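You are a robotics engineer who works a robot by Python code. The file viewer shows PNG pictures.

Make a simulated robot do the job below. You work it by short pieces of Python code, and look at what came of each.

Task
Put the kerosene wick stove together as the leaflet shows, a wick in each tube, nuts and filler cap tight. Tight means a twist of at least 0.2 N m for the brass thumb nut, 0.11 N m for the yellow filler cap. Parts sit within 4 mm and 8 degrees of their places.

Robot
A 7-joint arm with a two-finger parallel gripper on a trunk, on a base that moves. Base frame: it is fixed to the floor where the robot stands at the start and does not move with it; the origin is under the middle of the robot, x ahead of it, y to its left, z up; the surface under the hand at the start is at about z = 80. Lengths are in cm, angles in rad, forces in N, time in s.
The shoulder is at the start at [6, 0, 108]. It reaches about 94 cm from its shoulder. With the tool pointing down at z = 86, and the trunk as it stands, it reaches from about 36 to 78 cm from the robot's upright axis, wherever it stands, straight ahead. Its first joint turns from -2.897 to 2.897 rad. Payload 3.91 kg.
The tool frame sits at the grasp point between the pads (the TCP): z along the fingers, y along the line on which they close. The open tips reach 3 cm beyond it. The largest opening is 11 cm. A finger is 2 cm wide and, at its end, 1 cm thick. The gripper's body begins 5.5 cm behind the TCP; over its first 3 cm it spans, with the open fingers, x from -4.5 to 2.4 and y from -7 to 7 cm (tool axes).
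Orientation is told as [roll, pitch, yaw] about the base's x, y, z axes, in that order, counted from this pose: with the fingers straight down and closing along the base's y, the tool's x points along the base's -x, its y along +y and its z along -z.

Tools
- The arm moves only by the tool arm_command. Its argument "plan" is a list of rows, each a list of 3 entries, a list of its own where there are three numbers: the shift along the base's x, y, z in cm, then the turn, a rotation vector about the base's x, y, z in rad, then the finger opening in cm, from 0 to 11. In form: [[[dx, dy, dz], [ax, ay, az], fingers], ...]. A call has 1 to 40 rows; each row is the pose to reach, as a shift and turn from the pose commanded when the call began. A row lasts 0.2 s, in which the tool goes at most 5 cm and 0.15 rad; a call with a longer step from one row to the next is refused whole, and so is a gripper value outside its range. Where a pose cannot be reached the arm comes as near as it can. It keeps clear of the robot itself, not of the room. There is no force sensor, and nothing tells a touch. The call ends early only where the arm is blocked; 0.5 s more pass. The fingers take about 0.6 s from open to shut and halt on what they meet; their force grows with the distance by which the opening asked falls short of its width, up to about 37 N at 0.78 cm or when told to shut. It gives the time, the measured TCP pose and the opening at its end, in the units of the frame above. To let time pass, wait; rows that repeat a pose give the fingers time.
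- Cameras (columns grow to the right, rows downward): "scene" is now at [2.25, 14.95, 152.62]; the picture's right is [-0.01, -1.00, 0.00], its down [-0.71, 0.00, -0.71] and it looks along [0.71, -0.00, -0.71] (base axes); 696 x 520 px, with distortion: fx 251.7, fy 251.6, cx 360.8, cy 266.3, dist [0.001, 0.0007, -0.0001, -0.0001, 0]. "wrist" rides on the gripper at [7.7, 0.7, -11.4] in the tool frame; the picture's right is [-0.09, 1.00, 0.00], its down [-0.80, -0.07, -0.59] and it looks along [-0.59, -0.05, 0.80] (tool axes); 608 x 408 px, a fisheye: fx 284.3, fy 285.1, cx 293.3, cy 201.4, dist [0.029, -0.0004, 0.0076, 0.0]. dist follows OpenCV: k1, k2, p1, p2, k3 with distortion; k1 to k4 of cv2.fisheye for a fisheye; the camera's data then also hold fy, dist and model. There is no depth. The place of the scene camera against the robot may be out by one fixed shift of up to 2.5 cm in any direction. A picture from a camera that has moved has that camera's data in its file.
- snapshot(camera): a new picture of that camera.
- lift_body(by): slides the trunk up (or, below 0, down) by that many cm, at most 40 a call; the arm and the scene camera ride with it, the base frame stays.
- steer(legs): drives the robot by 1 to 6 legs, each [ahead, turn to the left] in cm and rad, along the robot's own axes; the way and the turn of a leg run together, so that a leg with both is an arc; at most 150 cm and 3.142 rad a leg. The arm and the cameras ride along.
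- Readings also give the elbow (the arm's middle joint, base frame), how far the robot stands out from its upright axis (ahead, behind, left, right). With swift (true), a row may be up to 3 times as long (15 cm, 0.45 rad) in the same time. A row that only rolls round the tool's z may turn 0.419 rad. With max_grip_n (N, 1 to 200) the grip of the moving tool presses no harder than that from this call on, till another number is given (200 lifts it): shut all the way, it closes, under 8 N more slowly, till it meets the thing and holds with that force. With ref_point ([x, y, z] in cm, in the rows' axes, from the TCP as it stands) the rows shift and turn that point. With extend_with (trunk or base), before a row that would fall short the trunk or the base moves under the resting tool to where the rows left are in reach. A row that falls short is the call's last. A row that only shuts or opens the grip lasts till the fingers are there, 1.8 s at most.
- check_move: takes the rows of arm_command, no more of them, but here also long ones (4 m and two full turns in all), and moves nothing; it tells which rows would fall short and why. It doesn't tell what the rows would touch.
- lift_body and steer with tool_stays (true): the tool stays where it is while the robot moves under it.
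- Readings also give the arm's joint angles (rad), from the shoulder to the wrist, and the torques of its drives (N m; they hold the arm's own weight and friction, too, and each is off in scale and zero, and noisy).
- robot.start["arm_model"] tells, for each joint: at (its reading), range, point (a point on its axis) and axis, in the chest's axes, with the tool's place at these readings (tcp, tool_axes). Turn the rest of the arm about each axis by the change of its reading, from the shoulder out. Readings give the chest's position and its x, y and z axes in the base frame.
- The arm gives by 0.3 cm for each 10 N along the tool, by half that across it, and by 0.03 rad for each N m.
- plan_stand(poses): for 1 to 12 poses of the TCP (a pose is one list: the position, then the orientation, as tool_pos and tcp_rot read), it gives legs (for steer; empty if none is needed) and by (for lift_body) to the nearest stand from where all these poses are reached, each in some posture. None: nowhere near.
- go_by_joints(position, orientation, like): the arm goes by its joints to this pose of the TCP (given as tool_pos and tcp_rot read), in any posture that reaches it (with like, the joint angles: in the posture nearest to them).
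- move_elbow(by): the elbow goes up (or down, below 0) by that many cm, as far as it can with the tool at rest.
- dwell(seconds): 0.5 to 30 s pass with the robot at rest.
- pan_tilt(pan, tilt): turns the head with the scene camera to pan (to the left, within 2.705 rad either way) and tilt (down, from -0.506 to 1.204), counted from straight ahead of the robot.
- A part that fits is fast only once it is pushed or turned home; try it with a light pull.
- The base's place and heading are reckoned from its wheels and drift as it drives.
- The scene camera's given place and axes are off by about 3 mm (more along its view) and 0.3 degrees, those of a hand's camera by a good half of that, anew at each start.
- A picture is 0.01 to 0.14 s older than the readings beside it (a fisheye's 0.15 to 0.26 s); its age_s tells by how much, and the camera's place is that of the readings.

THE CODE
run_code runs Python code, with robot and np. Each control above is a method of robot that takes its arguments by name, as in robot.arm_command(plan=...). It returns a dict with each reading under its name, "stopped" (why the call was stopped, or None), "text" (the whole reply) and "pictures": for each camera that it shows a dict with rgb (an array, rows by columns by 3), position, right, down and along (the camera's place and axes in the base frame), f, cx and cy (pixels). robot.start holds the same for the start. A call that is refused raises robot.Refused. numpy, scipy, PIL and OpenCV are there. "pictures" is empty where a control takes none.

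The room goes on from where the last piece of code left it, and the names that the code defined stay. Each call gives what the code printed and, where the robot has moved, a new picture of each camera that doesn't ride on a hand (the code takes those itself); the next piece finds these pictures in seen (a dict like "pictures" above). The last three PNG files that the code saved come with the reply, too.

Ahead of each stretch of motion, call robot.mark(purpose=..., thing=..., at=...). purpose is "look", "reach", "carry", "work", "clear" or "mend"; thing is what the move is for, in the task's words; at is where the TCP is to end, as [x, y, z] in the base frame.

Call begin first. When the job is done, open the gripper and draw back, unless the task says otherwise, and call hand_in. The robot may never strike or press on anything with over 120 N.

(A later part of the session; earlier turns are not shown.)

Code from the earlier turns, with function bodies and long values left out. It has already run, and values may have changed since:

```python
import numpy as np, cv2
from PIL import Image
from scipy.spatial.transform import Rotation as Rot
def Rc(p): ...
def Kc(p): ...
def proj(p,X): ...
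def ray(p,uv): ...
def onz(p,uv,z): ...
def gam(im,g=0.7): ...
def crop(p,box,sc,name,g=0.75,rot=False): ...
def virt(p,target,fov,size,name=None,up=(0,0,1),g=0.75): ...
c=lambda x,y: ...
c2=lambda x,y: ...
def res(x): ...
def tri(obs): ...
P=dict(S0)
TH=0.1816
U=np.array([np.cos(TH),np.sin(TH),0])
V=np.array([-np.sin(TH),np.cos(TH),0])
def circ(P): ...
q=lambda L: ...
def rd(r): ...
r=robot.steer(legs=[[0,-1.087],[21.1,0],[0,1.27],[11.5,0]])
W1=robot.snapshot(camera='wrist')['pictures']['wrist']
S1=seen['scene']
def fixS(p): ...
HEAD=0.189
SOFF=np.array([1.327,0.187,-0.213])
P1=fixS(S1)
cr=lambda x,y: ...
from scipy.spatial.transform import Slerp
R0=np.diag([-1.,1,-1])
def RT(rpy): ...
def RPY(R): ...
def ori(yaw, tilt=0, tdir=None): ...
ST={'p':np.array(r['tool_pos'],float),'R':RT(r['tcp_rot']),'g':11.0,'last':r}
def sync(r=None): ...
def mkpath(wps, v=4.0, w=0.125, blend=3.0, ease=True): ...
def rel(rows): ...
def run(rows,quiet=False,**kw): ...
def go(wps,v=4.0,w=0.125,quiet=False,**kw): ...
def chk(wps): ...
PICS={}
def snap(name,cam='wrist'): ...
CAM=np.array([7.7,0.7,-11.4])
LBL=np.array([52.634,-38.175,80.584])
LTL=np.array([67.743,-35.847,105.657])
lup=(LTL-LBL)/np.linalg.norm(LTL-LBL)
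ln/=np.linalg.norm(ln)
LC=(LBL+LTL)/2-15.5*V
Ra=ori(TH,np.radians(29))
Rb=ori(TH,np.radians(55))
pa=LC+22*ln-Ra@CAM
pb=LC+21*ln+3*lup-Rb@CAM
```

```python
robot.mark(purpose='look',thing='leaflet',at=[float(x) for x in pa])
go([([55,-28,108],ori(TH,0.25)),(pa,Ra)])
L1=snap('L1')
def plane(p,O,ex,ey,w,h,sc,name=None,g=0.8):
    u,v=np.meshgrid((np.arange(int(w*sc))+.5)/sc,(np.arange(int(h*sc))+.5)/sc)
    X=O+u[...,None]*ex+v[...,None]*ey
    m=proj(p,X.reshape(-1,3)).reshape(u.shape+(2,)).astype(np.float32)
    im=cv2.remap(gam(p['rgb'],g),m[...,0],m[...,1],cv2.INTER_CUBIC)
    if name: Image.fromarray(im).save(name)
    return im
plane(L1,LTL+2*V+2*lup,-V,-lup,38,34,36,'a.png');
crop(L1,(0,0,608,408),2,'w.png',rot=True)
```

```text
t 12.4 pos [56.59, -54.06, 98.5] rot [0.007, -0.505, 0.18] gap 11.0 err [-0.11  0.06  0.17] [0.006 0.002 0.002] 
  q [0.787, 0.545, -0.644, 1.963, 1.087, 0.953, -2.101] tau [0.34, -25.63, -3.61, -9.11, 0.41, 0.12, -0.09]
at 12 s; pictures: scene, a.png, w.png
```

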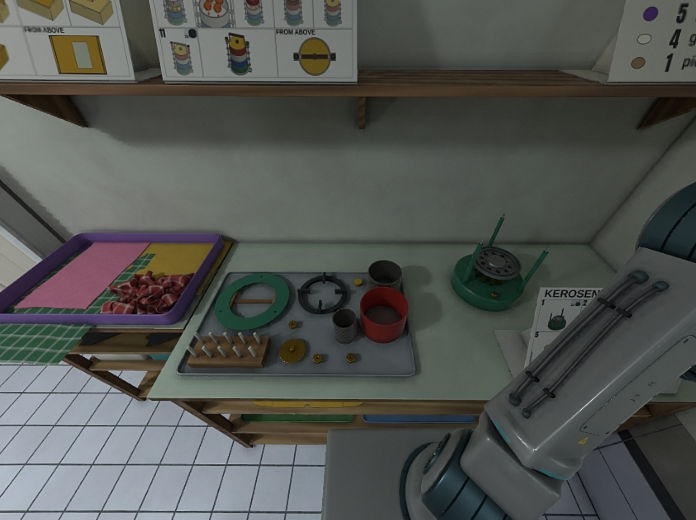

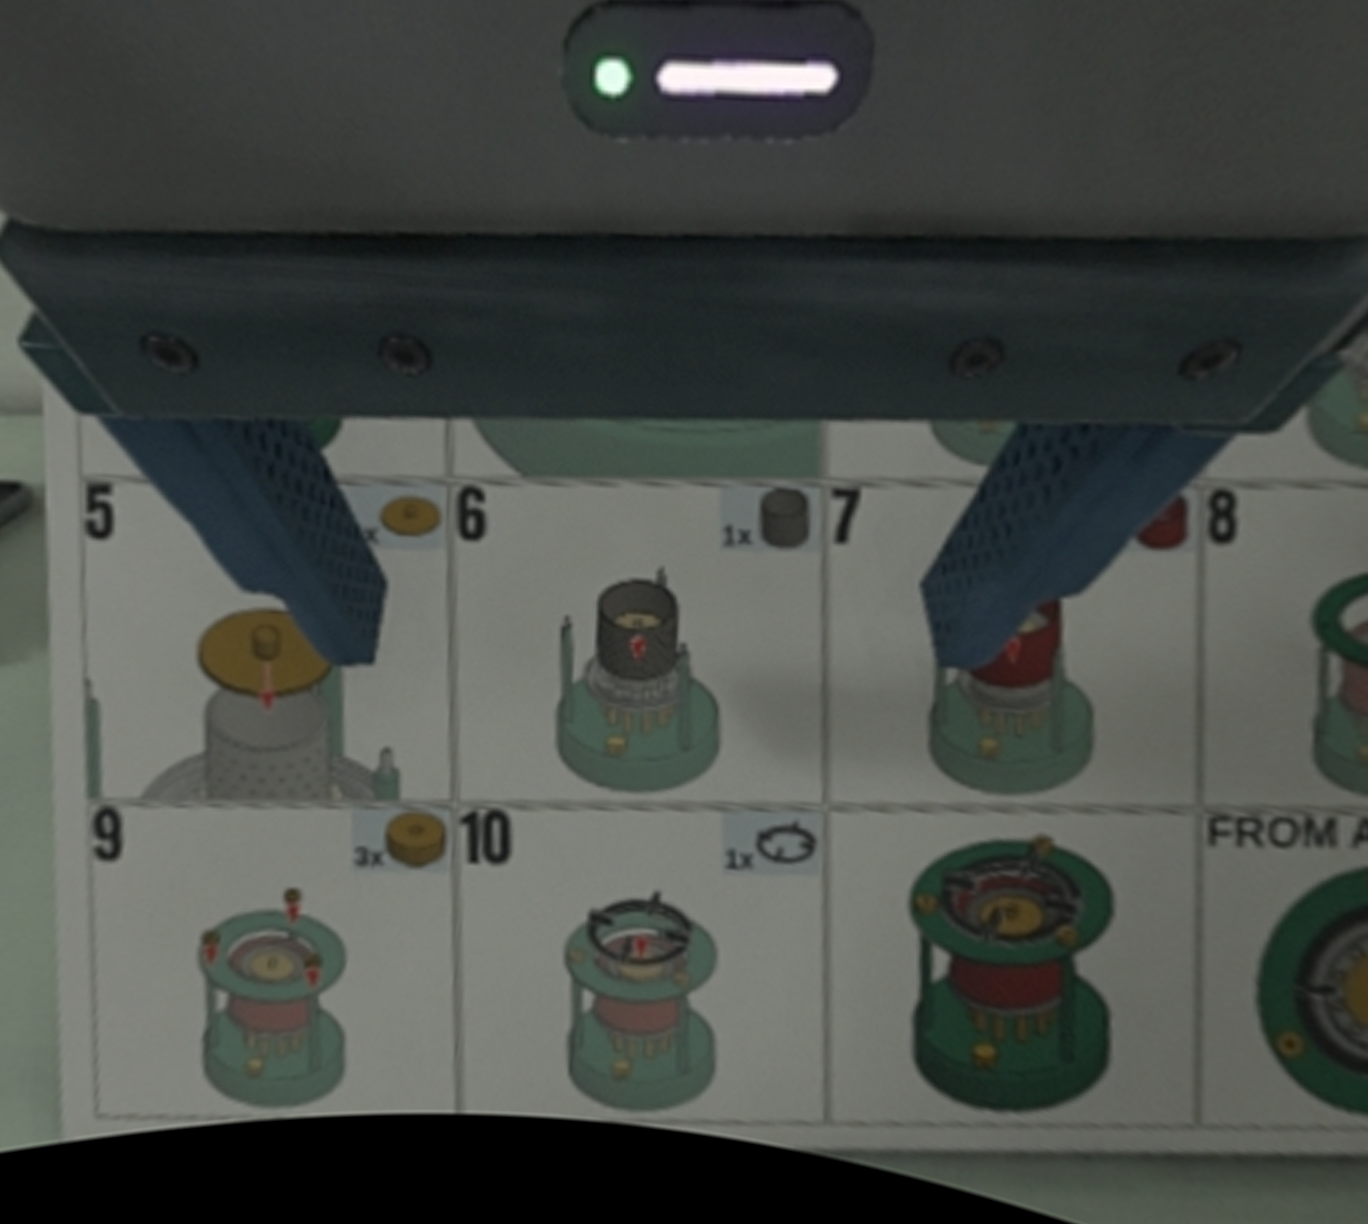

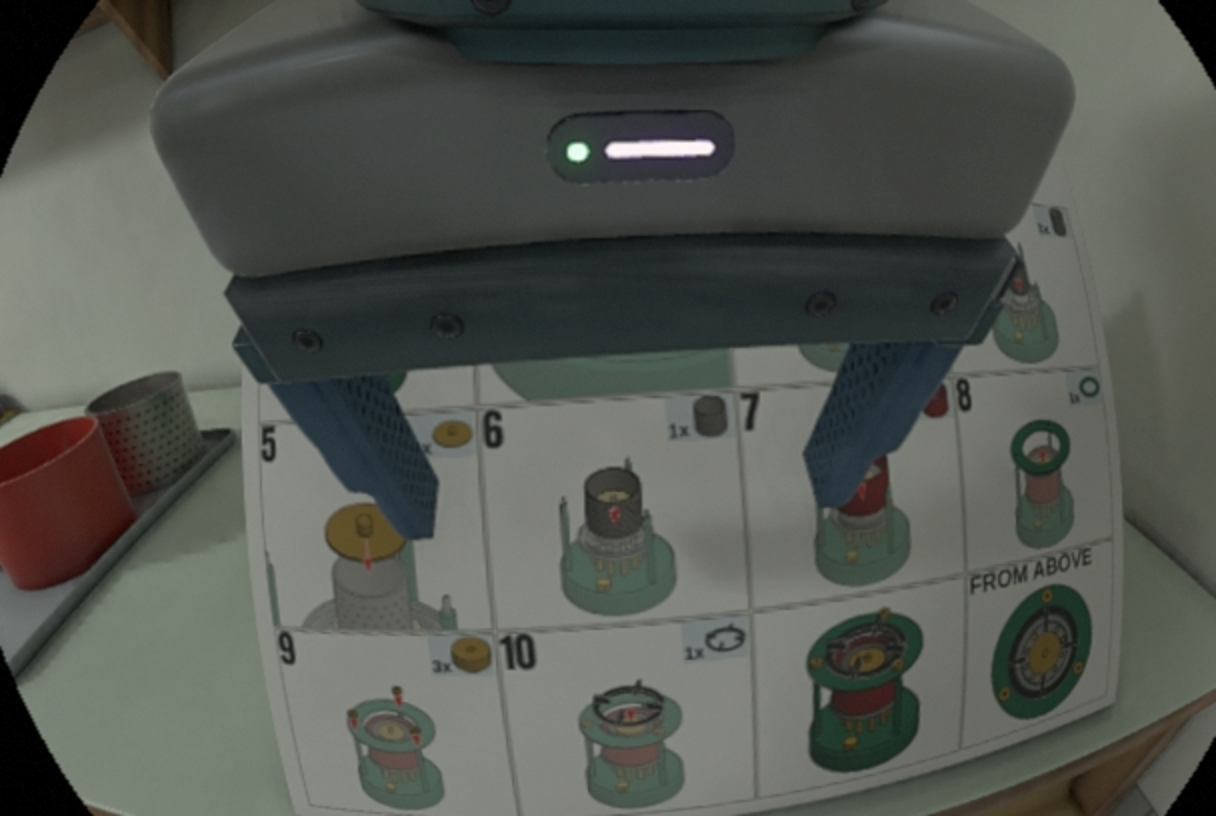

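```python
def snap(name,cam='wrist',n=4):
    ps=[robot.snapshot(camera=cam)['pictures'][cam] for i in range(n)]
    p=ps[-1];p['rgb']=np.mean([q['rgb'].astype(float) for q in ps],0)
    p['tp']=np.array(ST['last']['tool_pos']);p['tR']=RT(ST['last']['tcp_rot']);PICS[name]=p;return p
L1=snap('L1');S2=snap('S2','scene')
plane(L1,LTL-21*V-19*lup,-V,-lup,23,11,70,'a.png',g=0.6)
pb2=pb-4*V
robot.mark(purpose='look',thing='leaflet',at=[float(x) for x in pb2])
go([(pb2,Rb)])
L2=snap('L2')
plane(L2,LTL+1*V+1*lup,-V,-lup,45,22,38,'b.png',g=0.7);
plane(L2,LTL-10*V-2*lup,-V,-lup,22,10,75,'c.png',g=0.7);
```

```text
t 14.1 pos [61.2, -57.38, 106.42] rot [0.005, -0.957, 0.179] gap 11.0 err [-0.07  0.02  0.04] [0.002 0.003 0.001] 
  q [0.995, 0.545, -0.497, 1.834, 1.379, 1.232, -2.225] tau [0.58, -26.29, -2.72, -10.1, 0.71, 0.42, -0.1]
at 14 s; pictures: scene, a.png, b.png, c.png
```

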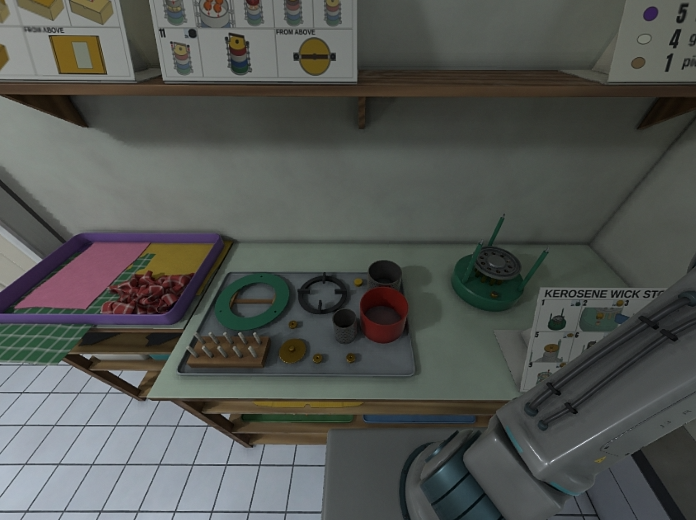

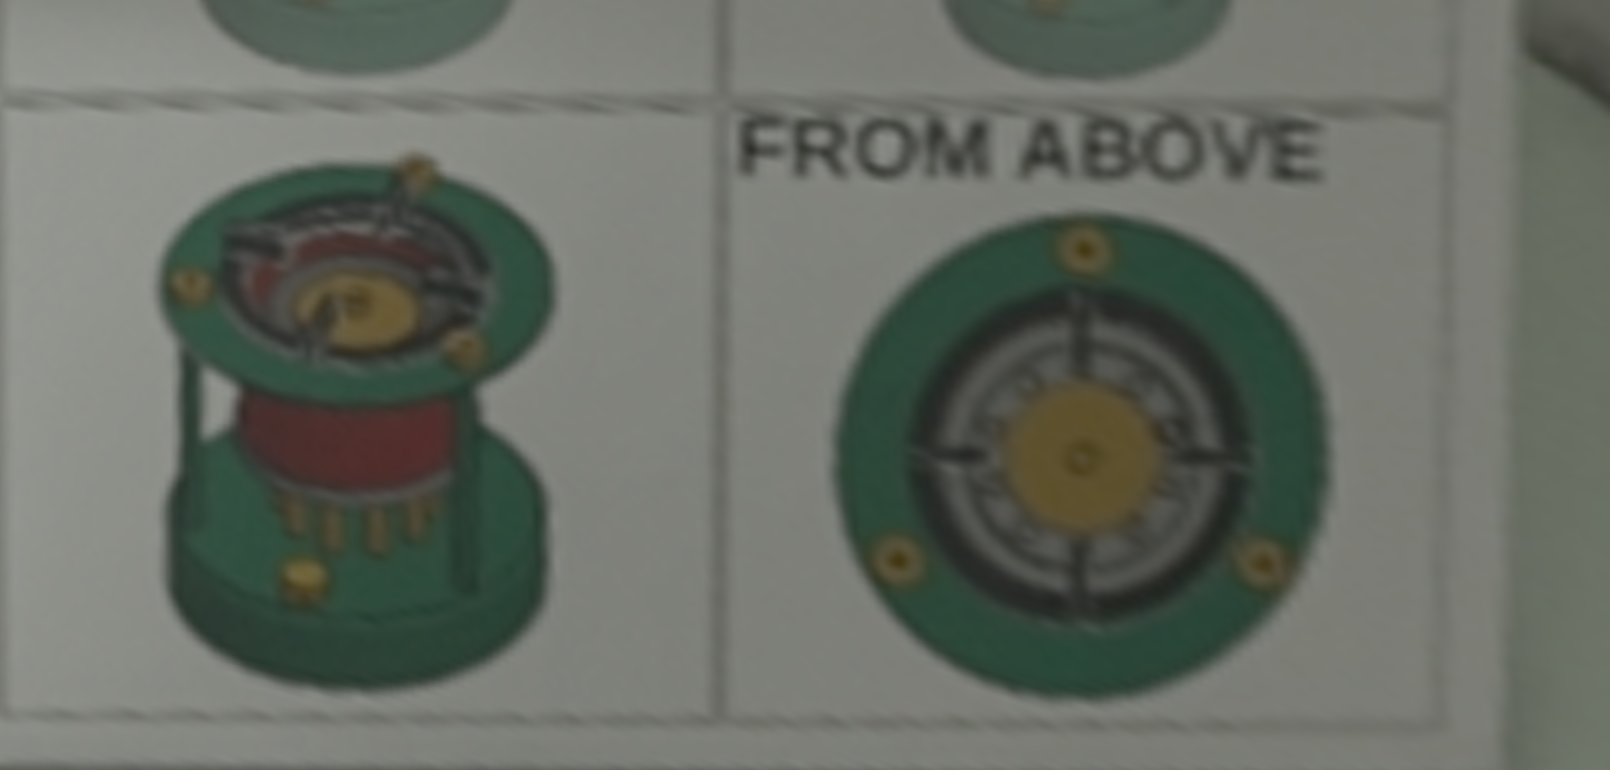

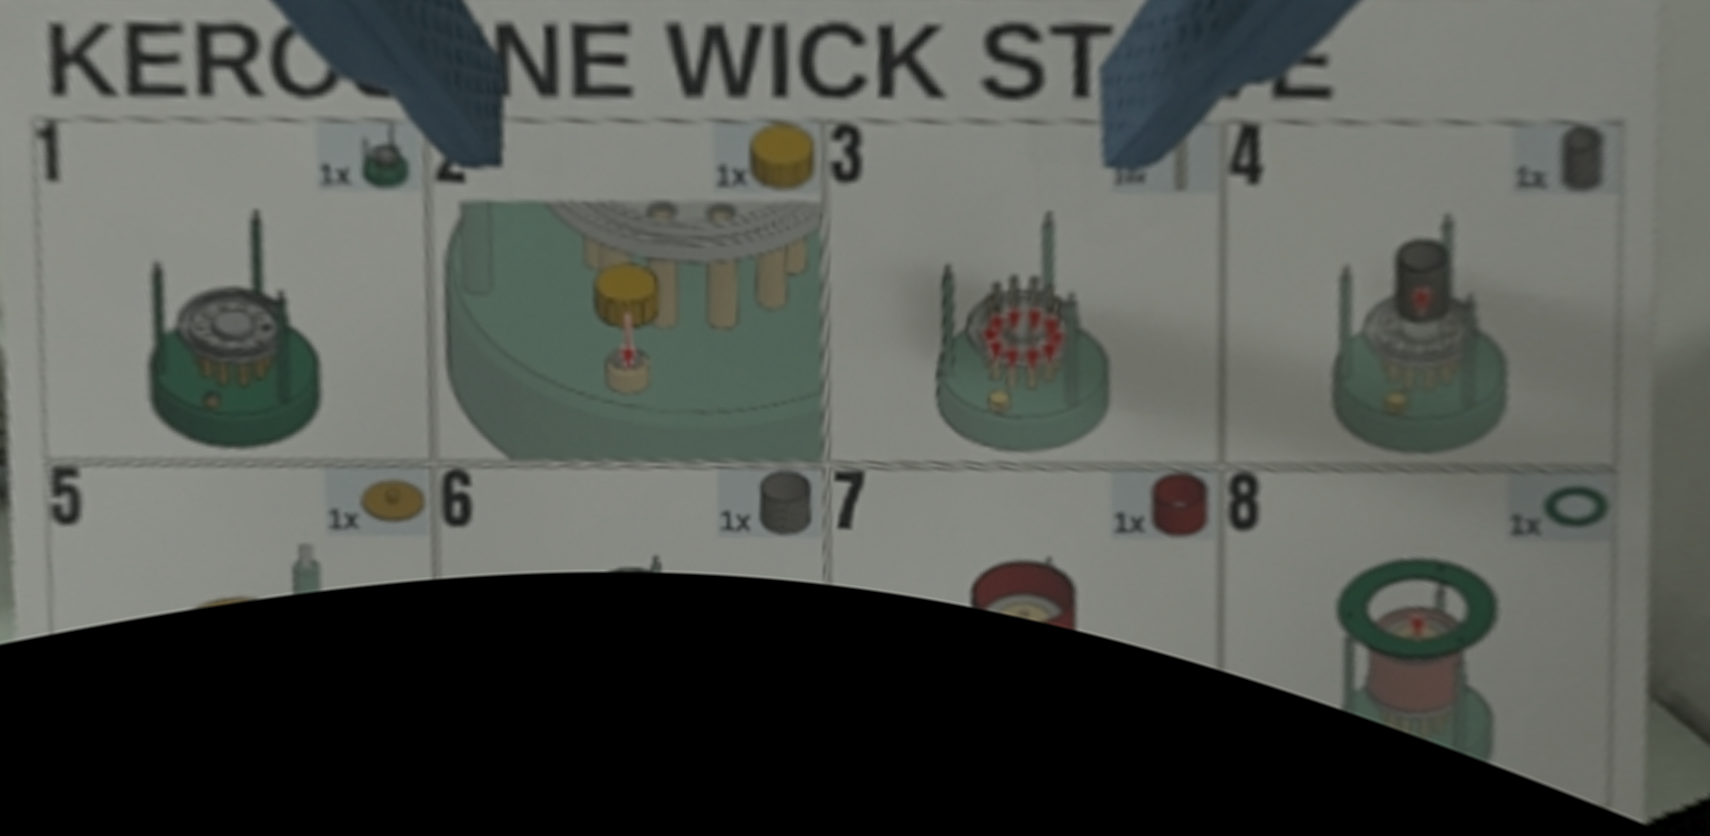

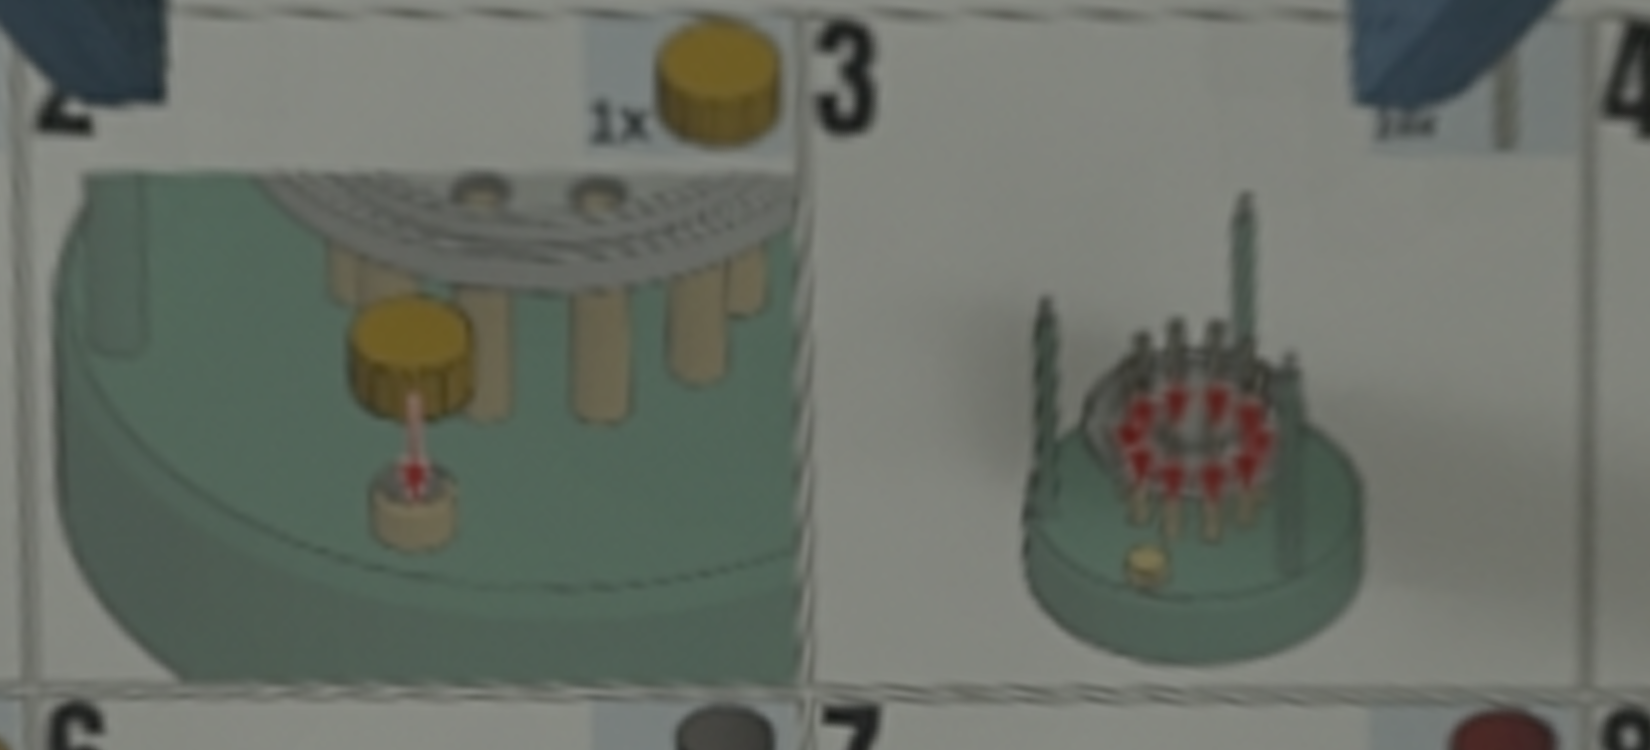

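```python
P2=fixS(S2)
X=tri([(P,(367.8,70.8)),(P2,(357.3,81.5))]);print(X,X[0]@U)
crop(S2,(440,205,560,320),9,'a.png',g=0.6)
crop(S2,(170,250,425,385),6,'b.png',g=0.6)
print(P2['position'],P2['position']@U)
for row in (84,96):
    d=ray(P2,(420,row))[0];o=P2['position'];print(o+d*(X[0]@U-1-o@U)/(d@U))
print('wall',onz(P2,(420,243),80)@U)
```

```text
(array([ 87.26 ,  12.742, 141.886]), [array([-0.043, -0.465]), array([0.052, 0.551])]) 88.12628241768888
[ 21.028  -0.267 152.407] 20.634223722840282
[ 88.728  -0.789 141.7  ]
[ 88.794  -1.148 139.511]
wall [107.701]
at 14 s; pictures: a.png, b.png
```

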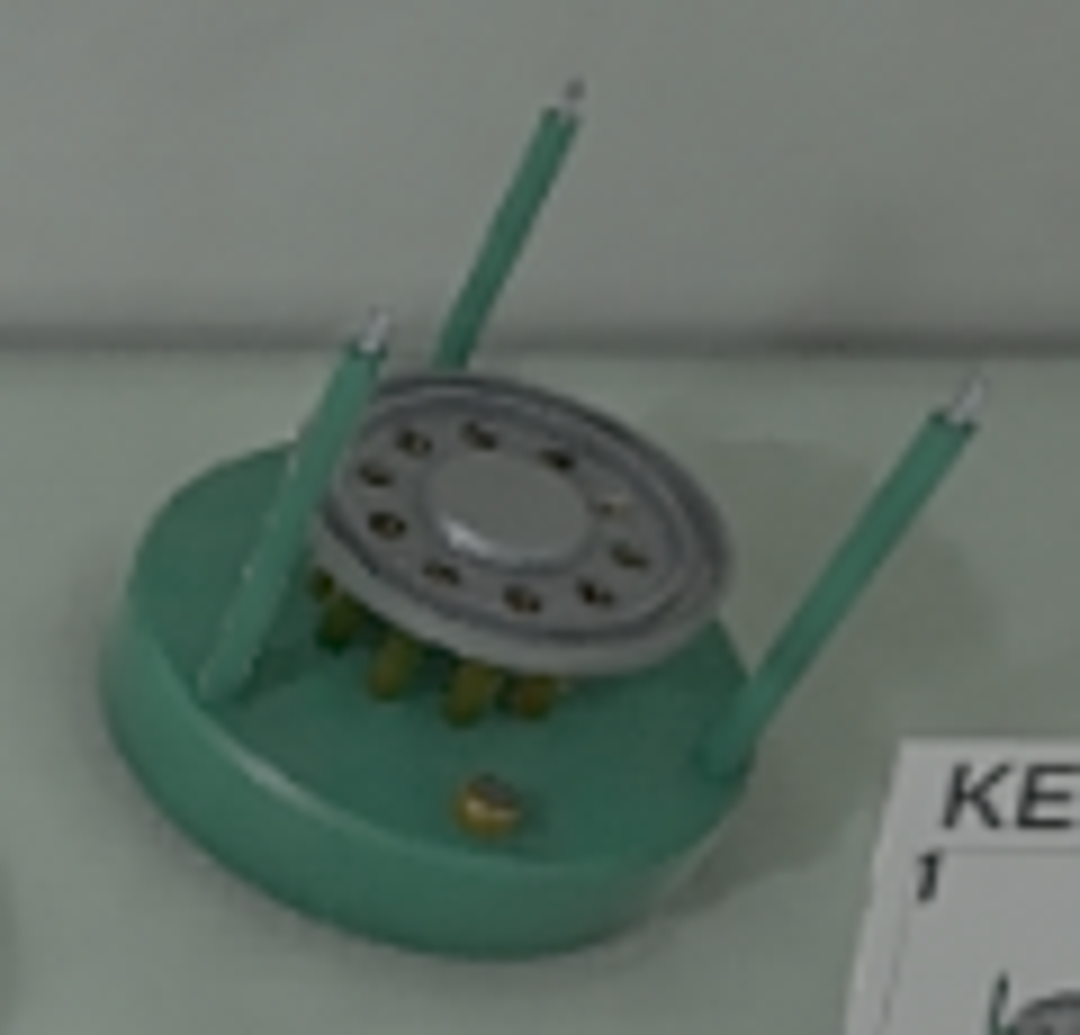

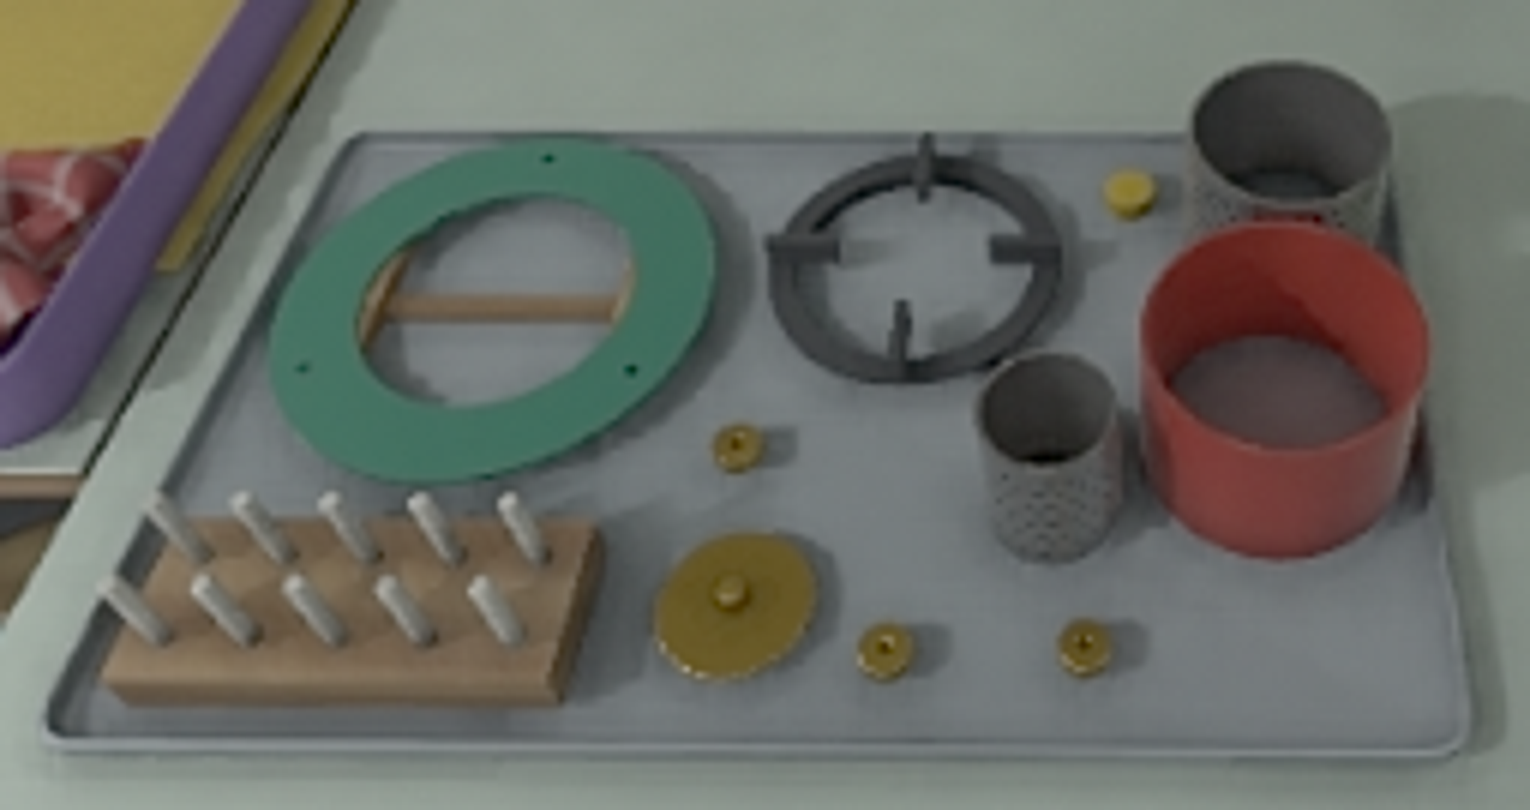

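```python
robot.mark(purpose='reach',thing='yellow filler cap',at=[82.5,12.6,84])
pA=np.array([83,-41,113.5]);RA=ori(TH-0.1,np.radians(14))
pB=np.array([83,-22,112.5]);RB=ori(TH-0.25,np.radians(10))
chk([([65,-53,115],ori(TH,0.7)),(pA,RA),(pB,RB)])
go([([65,-53,115],ori(TH,0.7)),(pA,RA)])
A=snap('A')
crop(A,(0,0,608,408),2,'w.png',rot=True,g=0.6)
virt(A,[89,-34,92],50,(1100,1100),'a.png',g=0.6);
```

```text
every row is in reach
t 16.6 pos [82.84, -40.91, 113.67] rot [-0.002, -0.245, 0.086] gap 11.0 err [-0.16  0.09  0.17] [-0.002 -0.001  0.004] 
  q [0.262, 0.639, -0.689, 1.258, 0.585, 1.213, -0.871] tau [0.61, -31.05, -4.2, -11.62, 0.32, -0.25, -0.09]
at 17 s; pictures: scene, w.png, a.png
```

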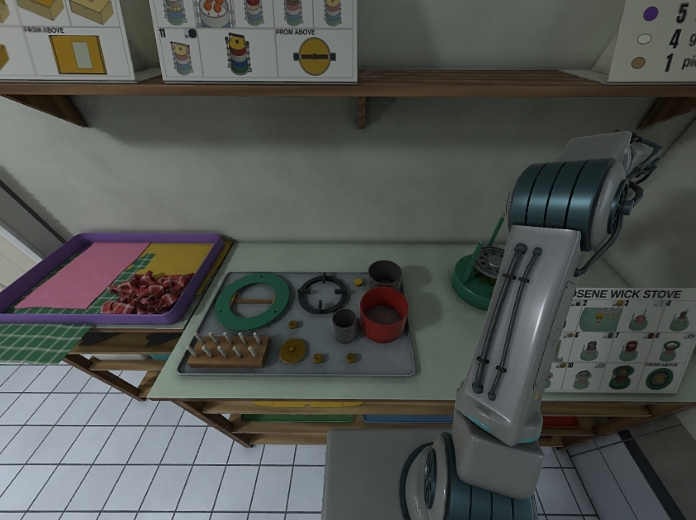

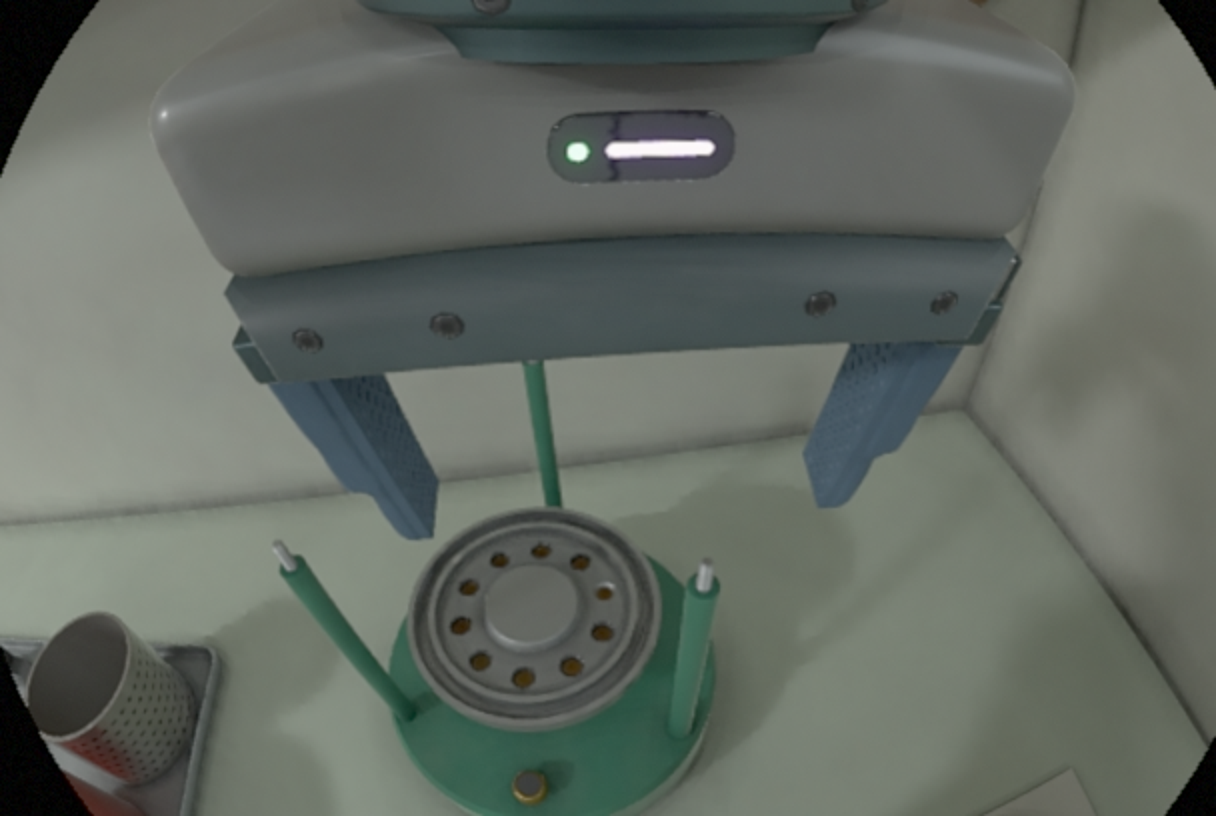

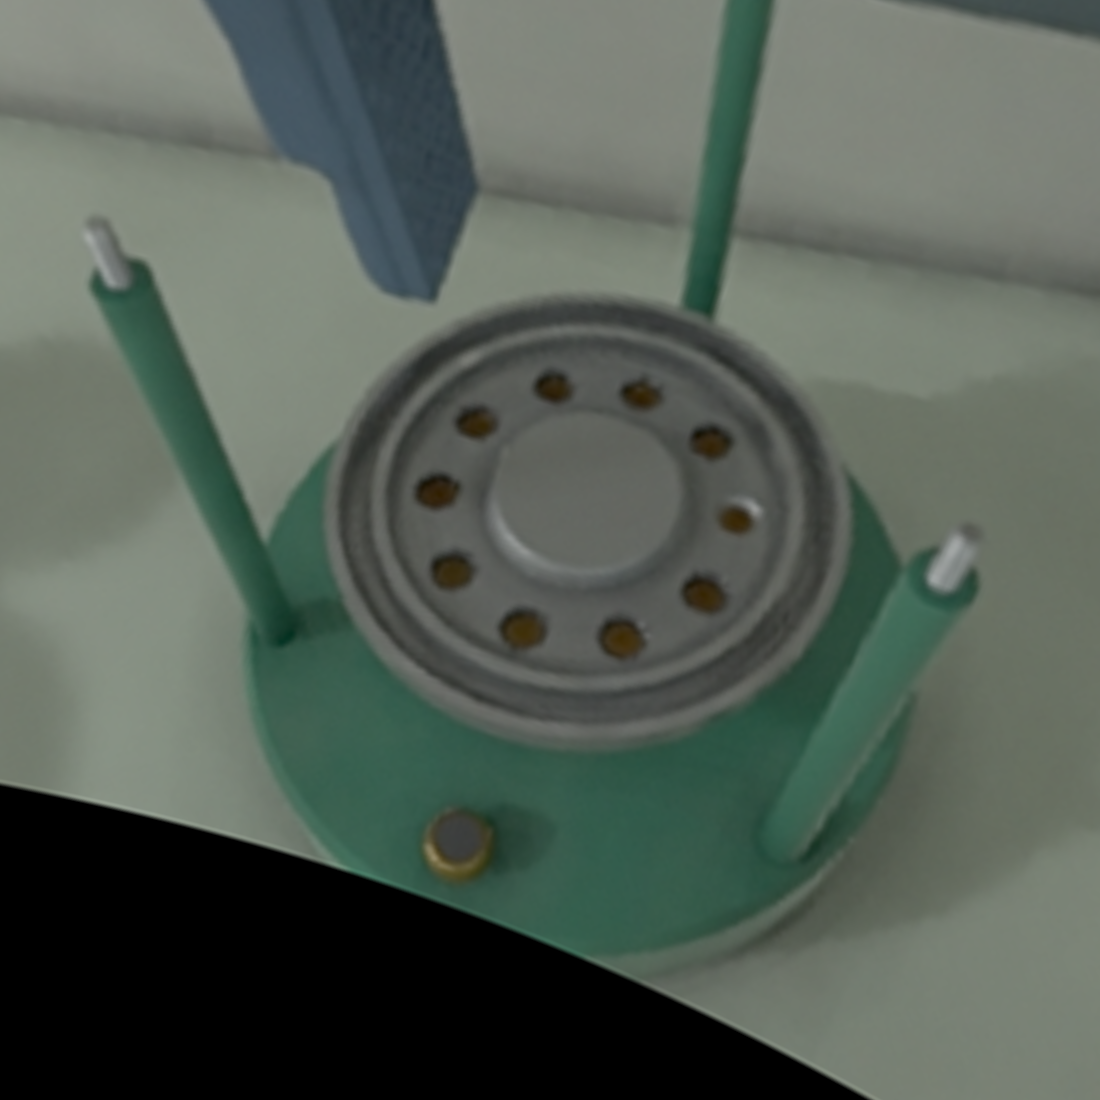

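```python
pB=np.array([81,-18,112.5]);RB=ori(TH-0.3,np.radians(10))
go([(pB,RB,9.0)])
B=snap('B')
crop(B,(0,0,608,408),2,'w.png',rot=True,g=0.6)
virt(B,[89,-34,92],50,(1100,1100),'a.png',g=0.6);
```

```text
t 18.8 pos [81.05, -17.89, 112.69] rot [-0.002, -0.176, -0.115] gap 8.98 err [0.05 0.11 0.19] [-0.002 -0.001  0.003] 
  q [-0.328, 0.471, -0.796, 1.569, 0.389, 1.079, -0.236] tau [0.4, -24.42, -4.72, -12.25, 0.08, -0.06, -0.06]
at 19 s; pictures: scene, w.png, a.png
```

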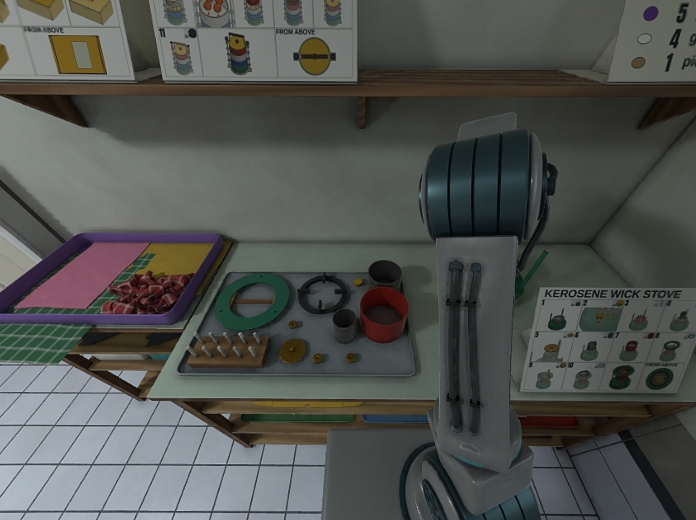

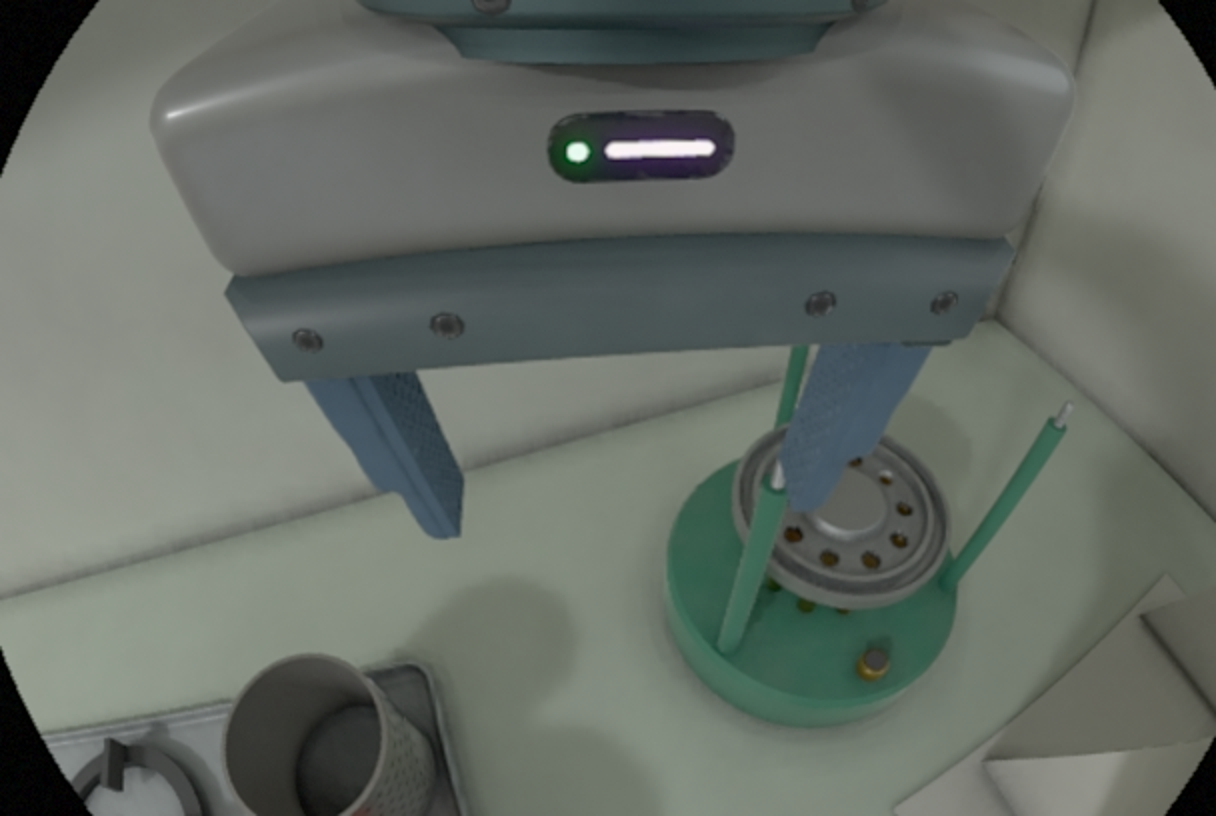

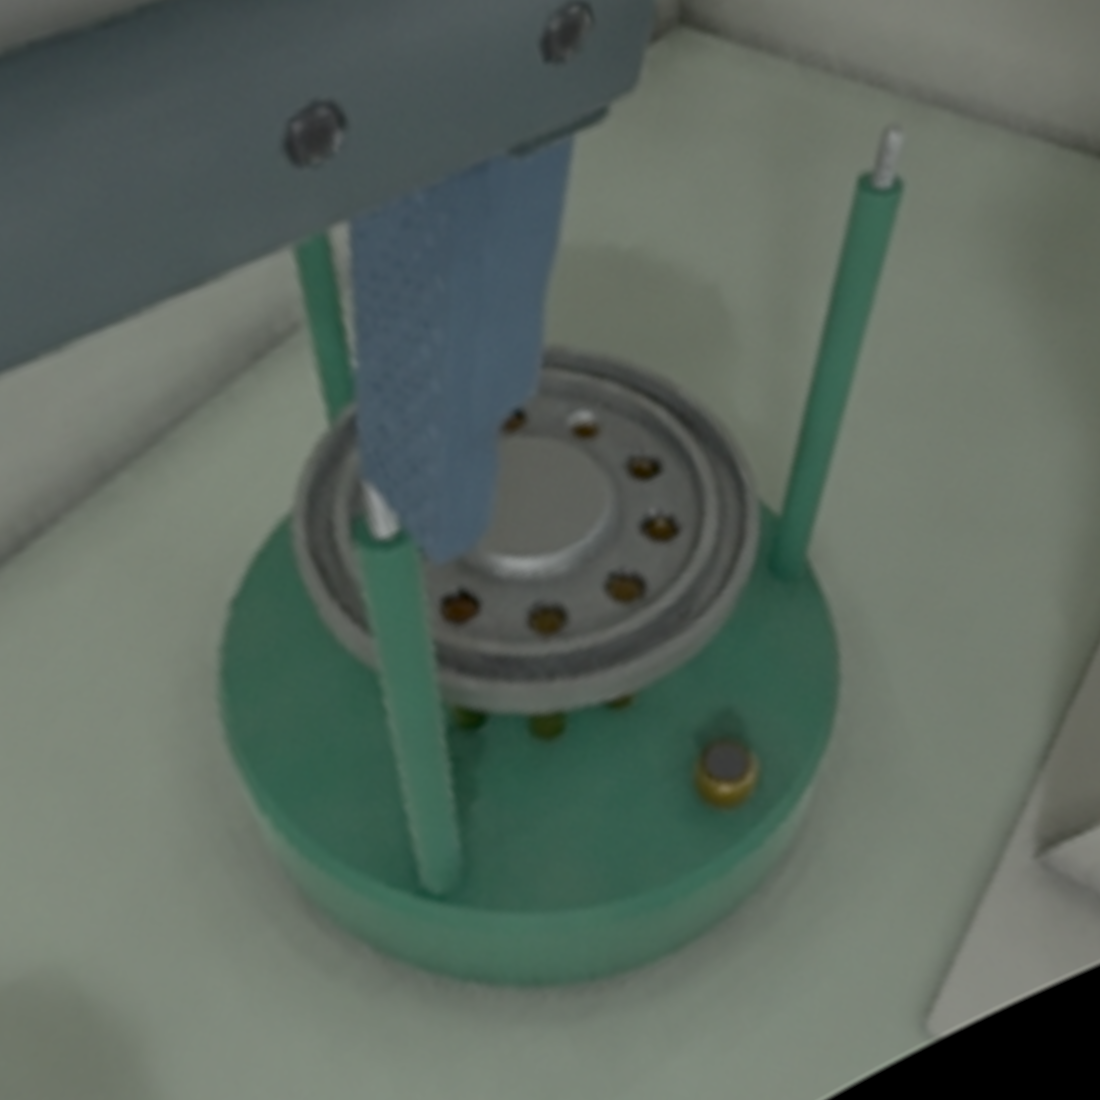

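```python
def v2p(p,target,fov,size,pts,up=(0,0,1)):
    o=np.array(p['position'],float);a=np.array(target,float)-o;a/=np.linalg.norm(a)
    r=np.cross(a,up);r/=np.linalg.norm(r);d=np.cross(a,r)
    W,H=size;f=W/2/np.tan(np.radians(fov)/2);pts=np.atleast_2d(np.array(pts,float))
    return proj(p,o+a+((pts[:,:1]-W/2)*r+(pts[:,1:]-H/2)*d)/f)
va=lambda L:v2p(A,[89,-34,92],50,(1100,1100),L);vb=lambda L:v2p(B,[89,-34,92],50,(1100,1100),L)
for n,a,b in [('filler top',(459,836),(727,762)),('postR shoulder',(943,577),(880,186)),('postR tip',(968,535),(893,134)),('postL shoulder',(120,279),(385,528)),('postR base',(788,838),(790,566)),('postL base',(274,630),(438,876)),
  ('h1',(522,629),(625,586)),('h2',(622,637),(660,524)),('h3',(704,593),(644,465)),('h0',(452,571),(547,618)),('h9',(437,491),(460,605)),('boss',(586,490),(535,496))]:
    print(n,tri([(A,va(a)[0]),(B,vb(b)[0])]))
def totool(p,uv,axis,val):
    d=ray(p,uv)@p['tR'];o=(p['position']-p['tp'])@p['tR'];t=(val-o[axis])/d[:,axis];return o+d*t[:,None]
print((A['position']-A['tp'])@A['tR'],(B['position']-B['tp'])@B['tR'])
# tool-frame rectified view on plane x=+1 (camera side of the fingers)
def toolplane(p,x,name,sc=80):
    R=p['tR'];return plane(p,p['tp']+R@np.array([x,9,-7]),-R[:,1],R[:,2],18,12,sc,name,g=0.6)
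toolplane(A,1.0,'a.png');
R=A['tR'];plane(A,A['tp']+R@np.array([3,5.5,-5]),-R[:,0],R[:,2],6,9,100,'b.png',g=0.6);
```

```text
filler top (array([ 81.048, -34.306,  87.235]), [array([ 0.001, -0.631]), array([0.192, 0.538])])
postR shoulder (array([ 85.287, -43.627, 103.225]), [array([-0.074, -1.259]), array([0.249, 0.86 ])])
postR tip (array([ 85.256, -43.611, 104.865]), [array([-0.062, -1.051]), array([0.193, 0.702])])
postL shoulder (array([ 85.494, -25.246, 103.474]), [array([ 0.01 , -0.603]), array([0.143, 0.61 ])])
postR base (array([ 85.25 , -43.704,  85.874]), [array([-0.081, -1.521]), array([0.42 , 1.207])])
postL base (array([ 85.483, -25.065,  85.993]), [array([ 0.003, -0.08 ]), array([0.022, 0.078])])
h1 (array([ 86.021, -34.373,  92.401]), [array([-0.005, -0.302]), array([0.079, 0.259])])
h2 (array([ 86.884, -37.119,  92.466]), [array([-0.007, -0.21 ]), array([0.054, 0.174])])
h3 (array([ 89.102, -38.812,  92.471]), [array([-0.019, -0.464]), array([0.11 , 0.382])])
h0 (array([ 86.956, -31.707,  92.398]), [array([-0.001, -0.347]), array([0.089, 0.31 ])])
h9 (array([ 89.272, -30.111,  92.474]), [array([-0.002, -0.364]), array([0.088, 0.335])])
boss (array([ 90.355, -34.53 ,  93.434]), [array([-0.022, -1.39 ]), array([0.306, 1.213])])
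[  7.656   0.837 -11.45 ] [  7.749   0.816 -11.486]
at 19 s; pictures: a.png, b.png
```

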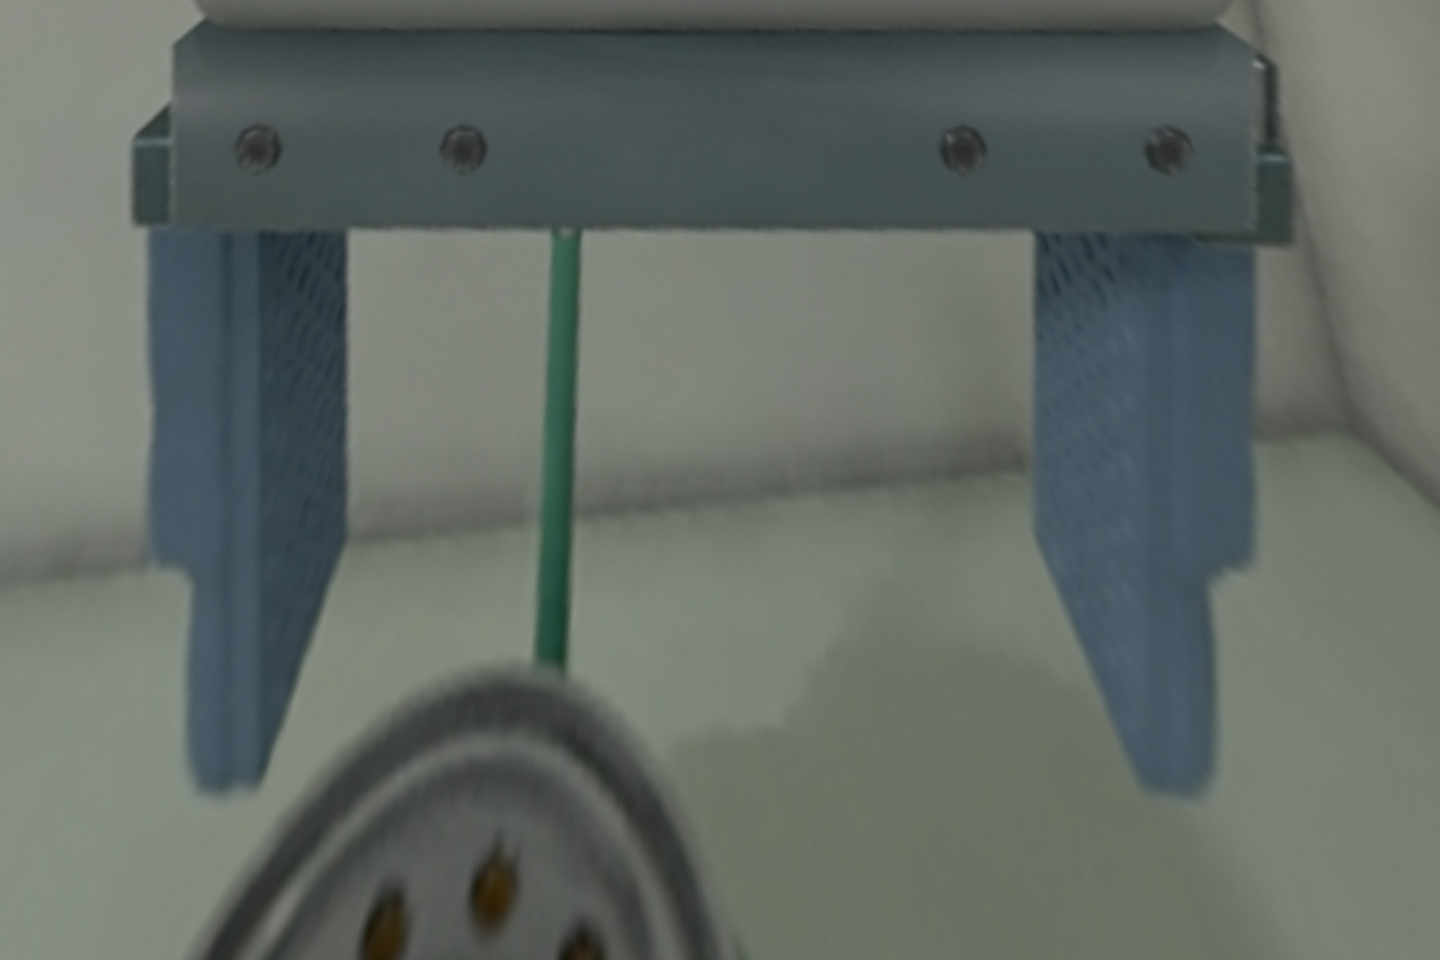

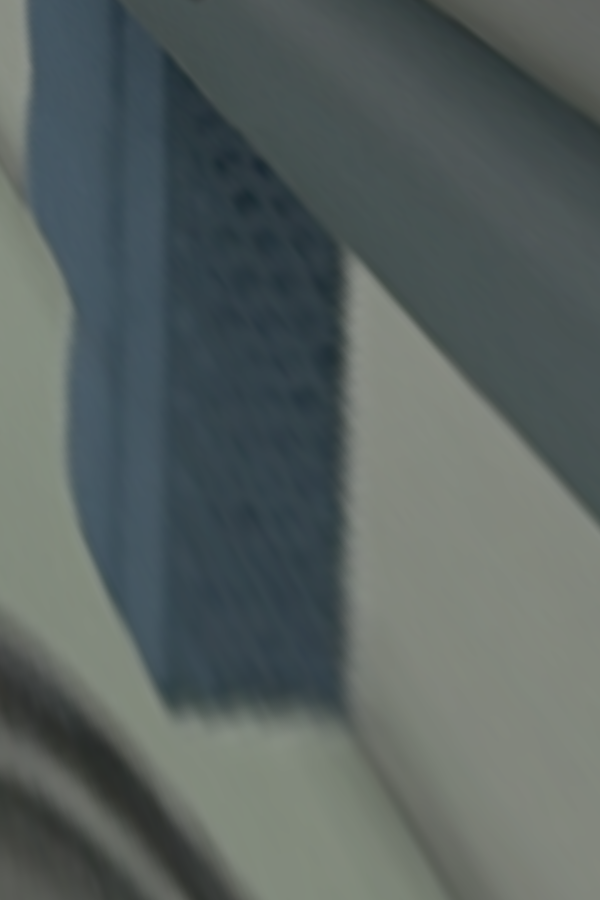

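```python
from PIL import ImageDraw
def top(p,c,z,half,sc,name=None,g=0.6,circles=(),grid=True):
    # view from above: picture up = +x, picture left = +y
    im=plane(p,np.array([c[0]+half,c[1]+half,z]),np.array([0,-1.,0]),np.array([-1.,0,0]),2*half,2*half,sc,None,g)
    I=Image.fromarray(im);D=ImageDraw.Draw(I)
    for (cx,cy,r_) in circles:
        u=(c[1]+half-cy)*sc-.5;v=(c[0]+half-cx)*sc-.5;D.ellipse([u-r_*sc,v-r_*sc,u+r_*sc,v+r_*sc],outline=(255,0,0))
    if name:I.save(name)
    return np.array(I)
def hcat(ims,name): Image.fromarray(np.concatenate(ims,1)).save(name)
C=np.array([90.55,-34.45])
hcat([top(p,C,92.45,9,45,circles=[(*C,4.55)]) for p in (A,B)],'a.png')
hcat([top(p,C,93.4,9,45,circles=[(*C,7.5),(*C,6),(*C,2.8)]) for p in (A,B)],'b.png')
```

```text
at 19 s; pictures: a.png, b.png
```

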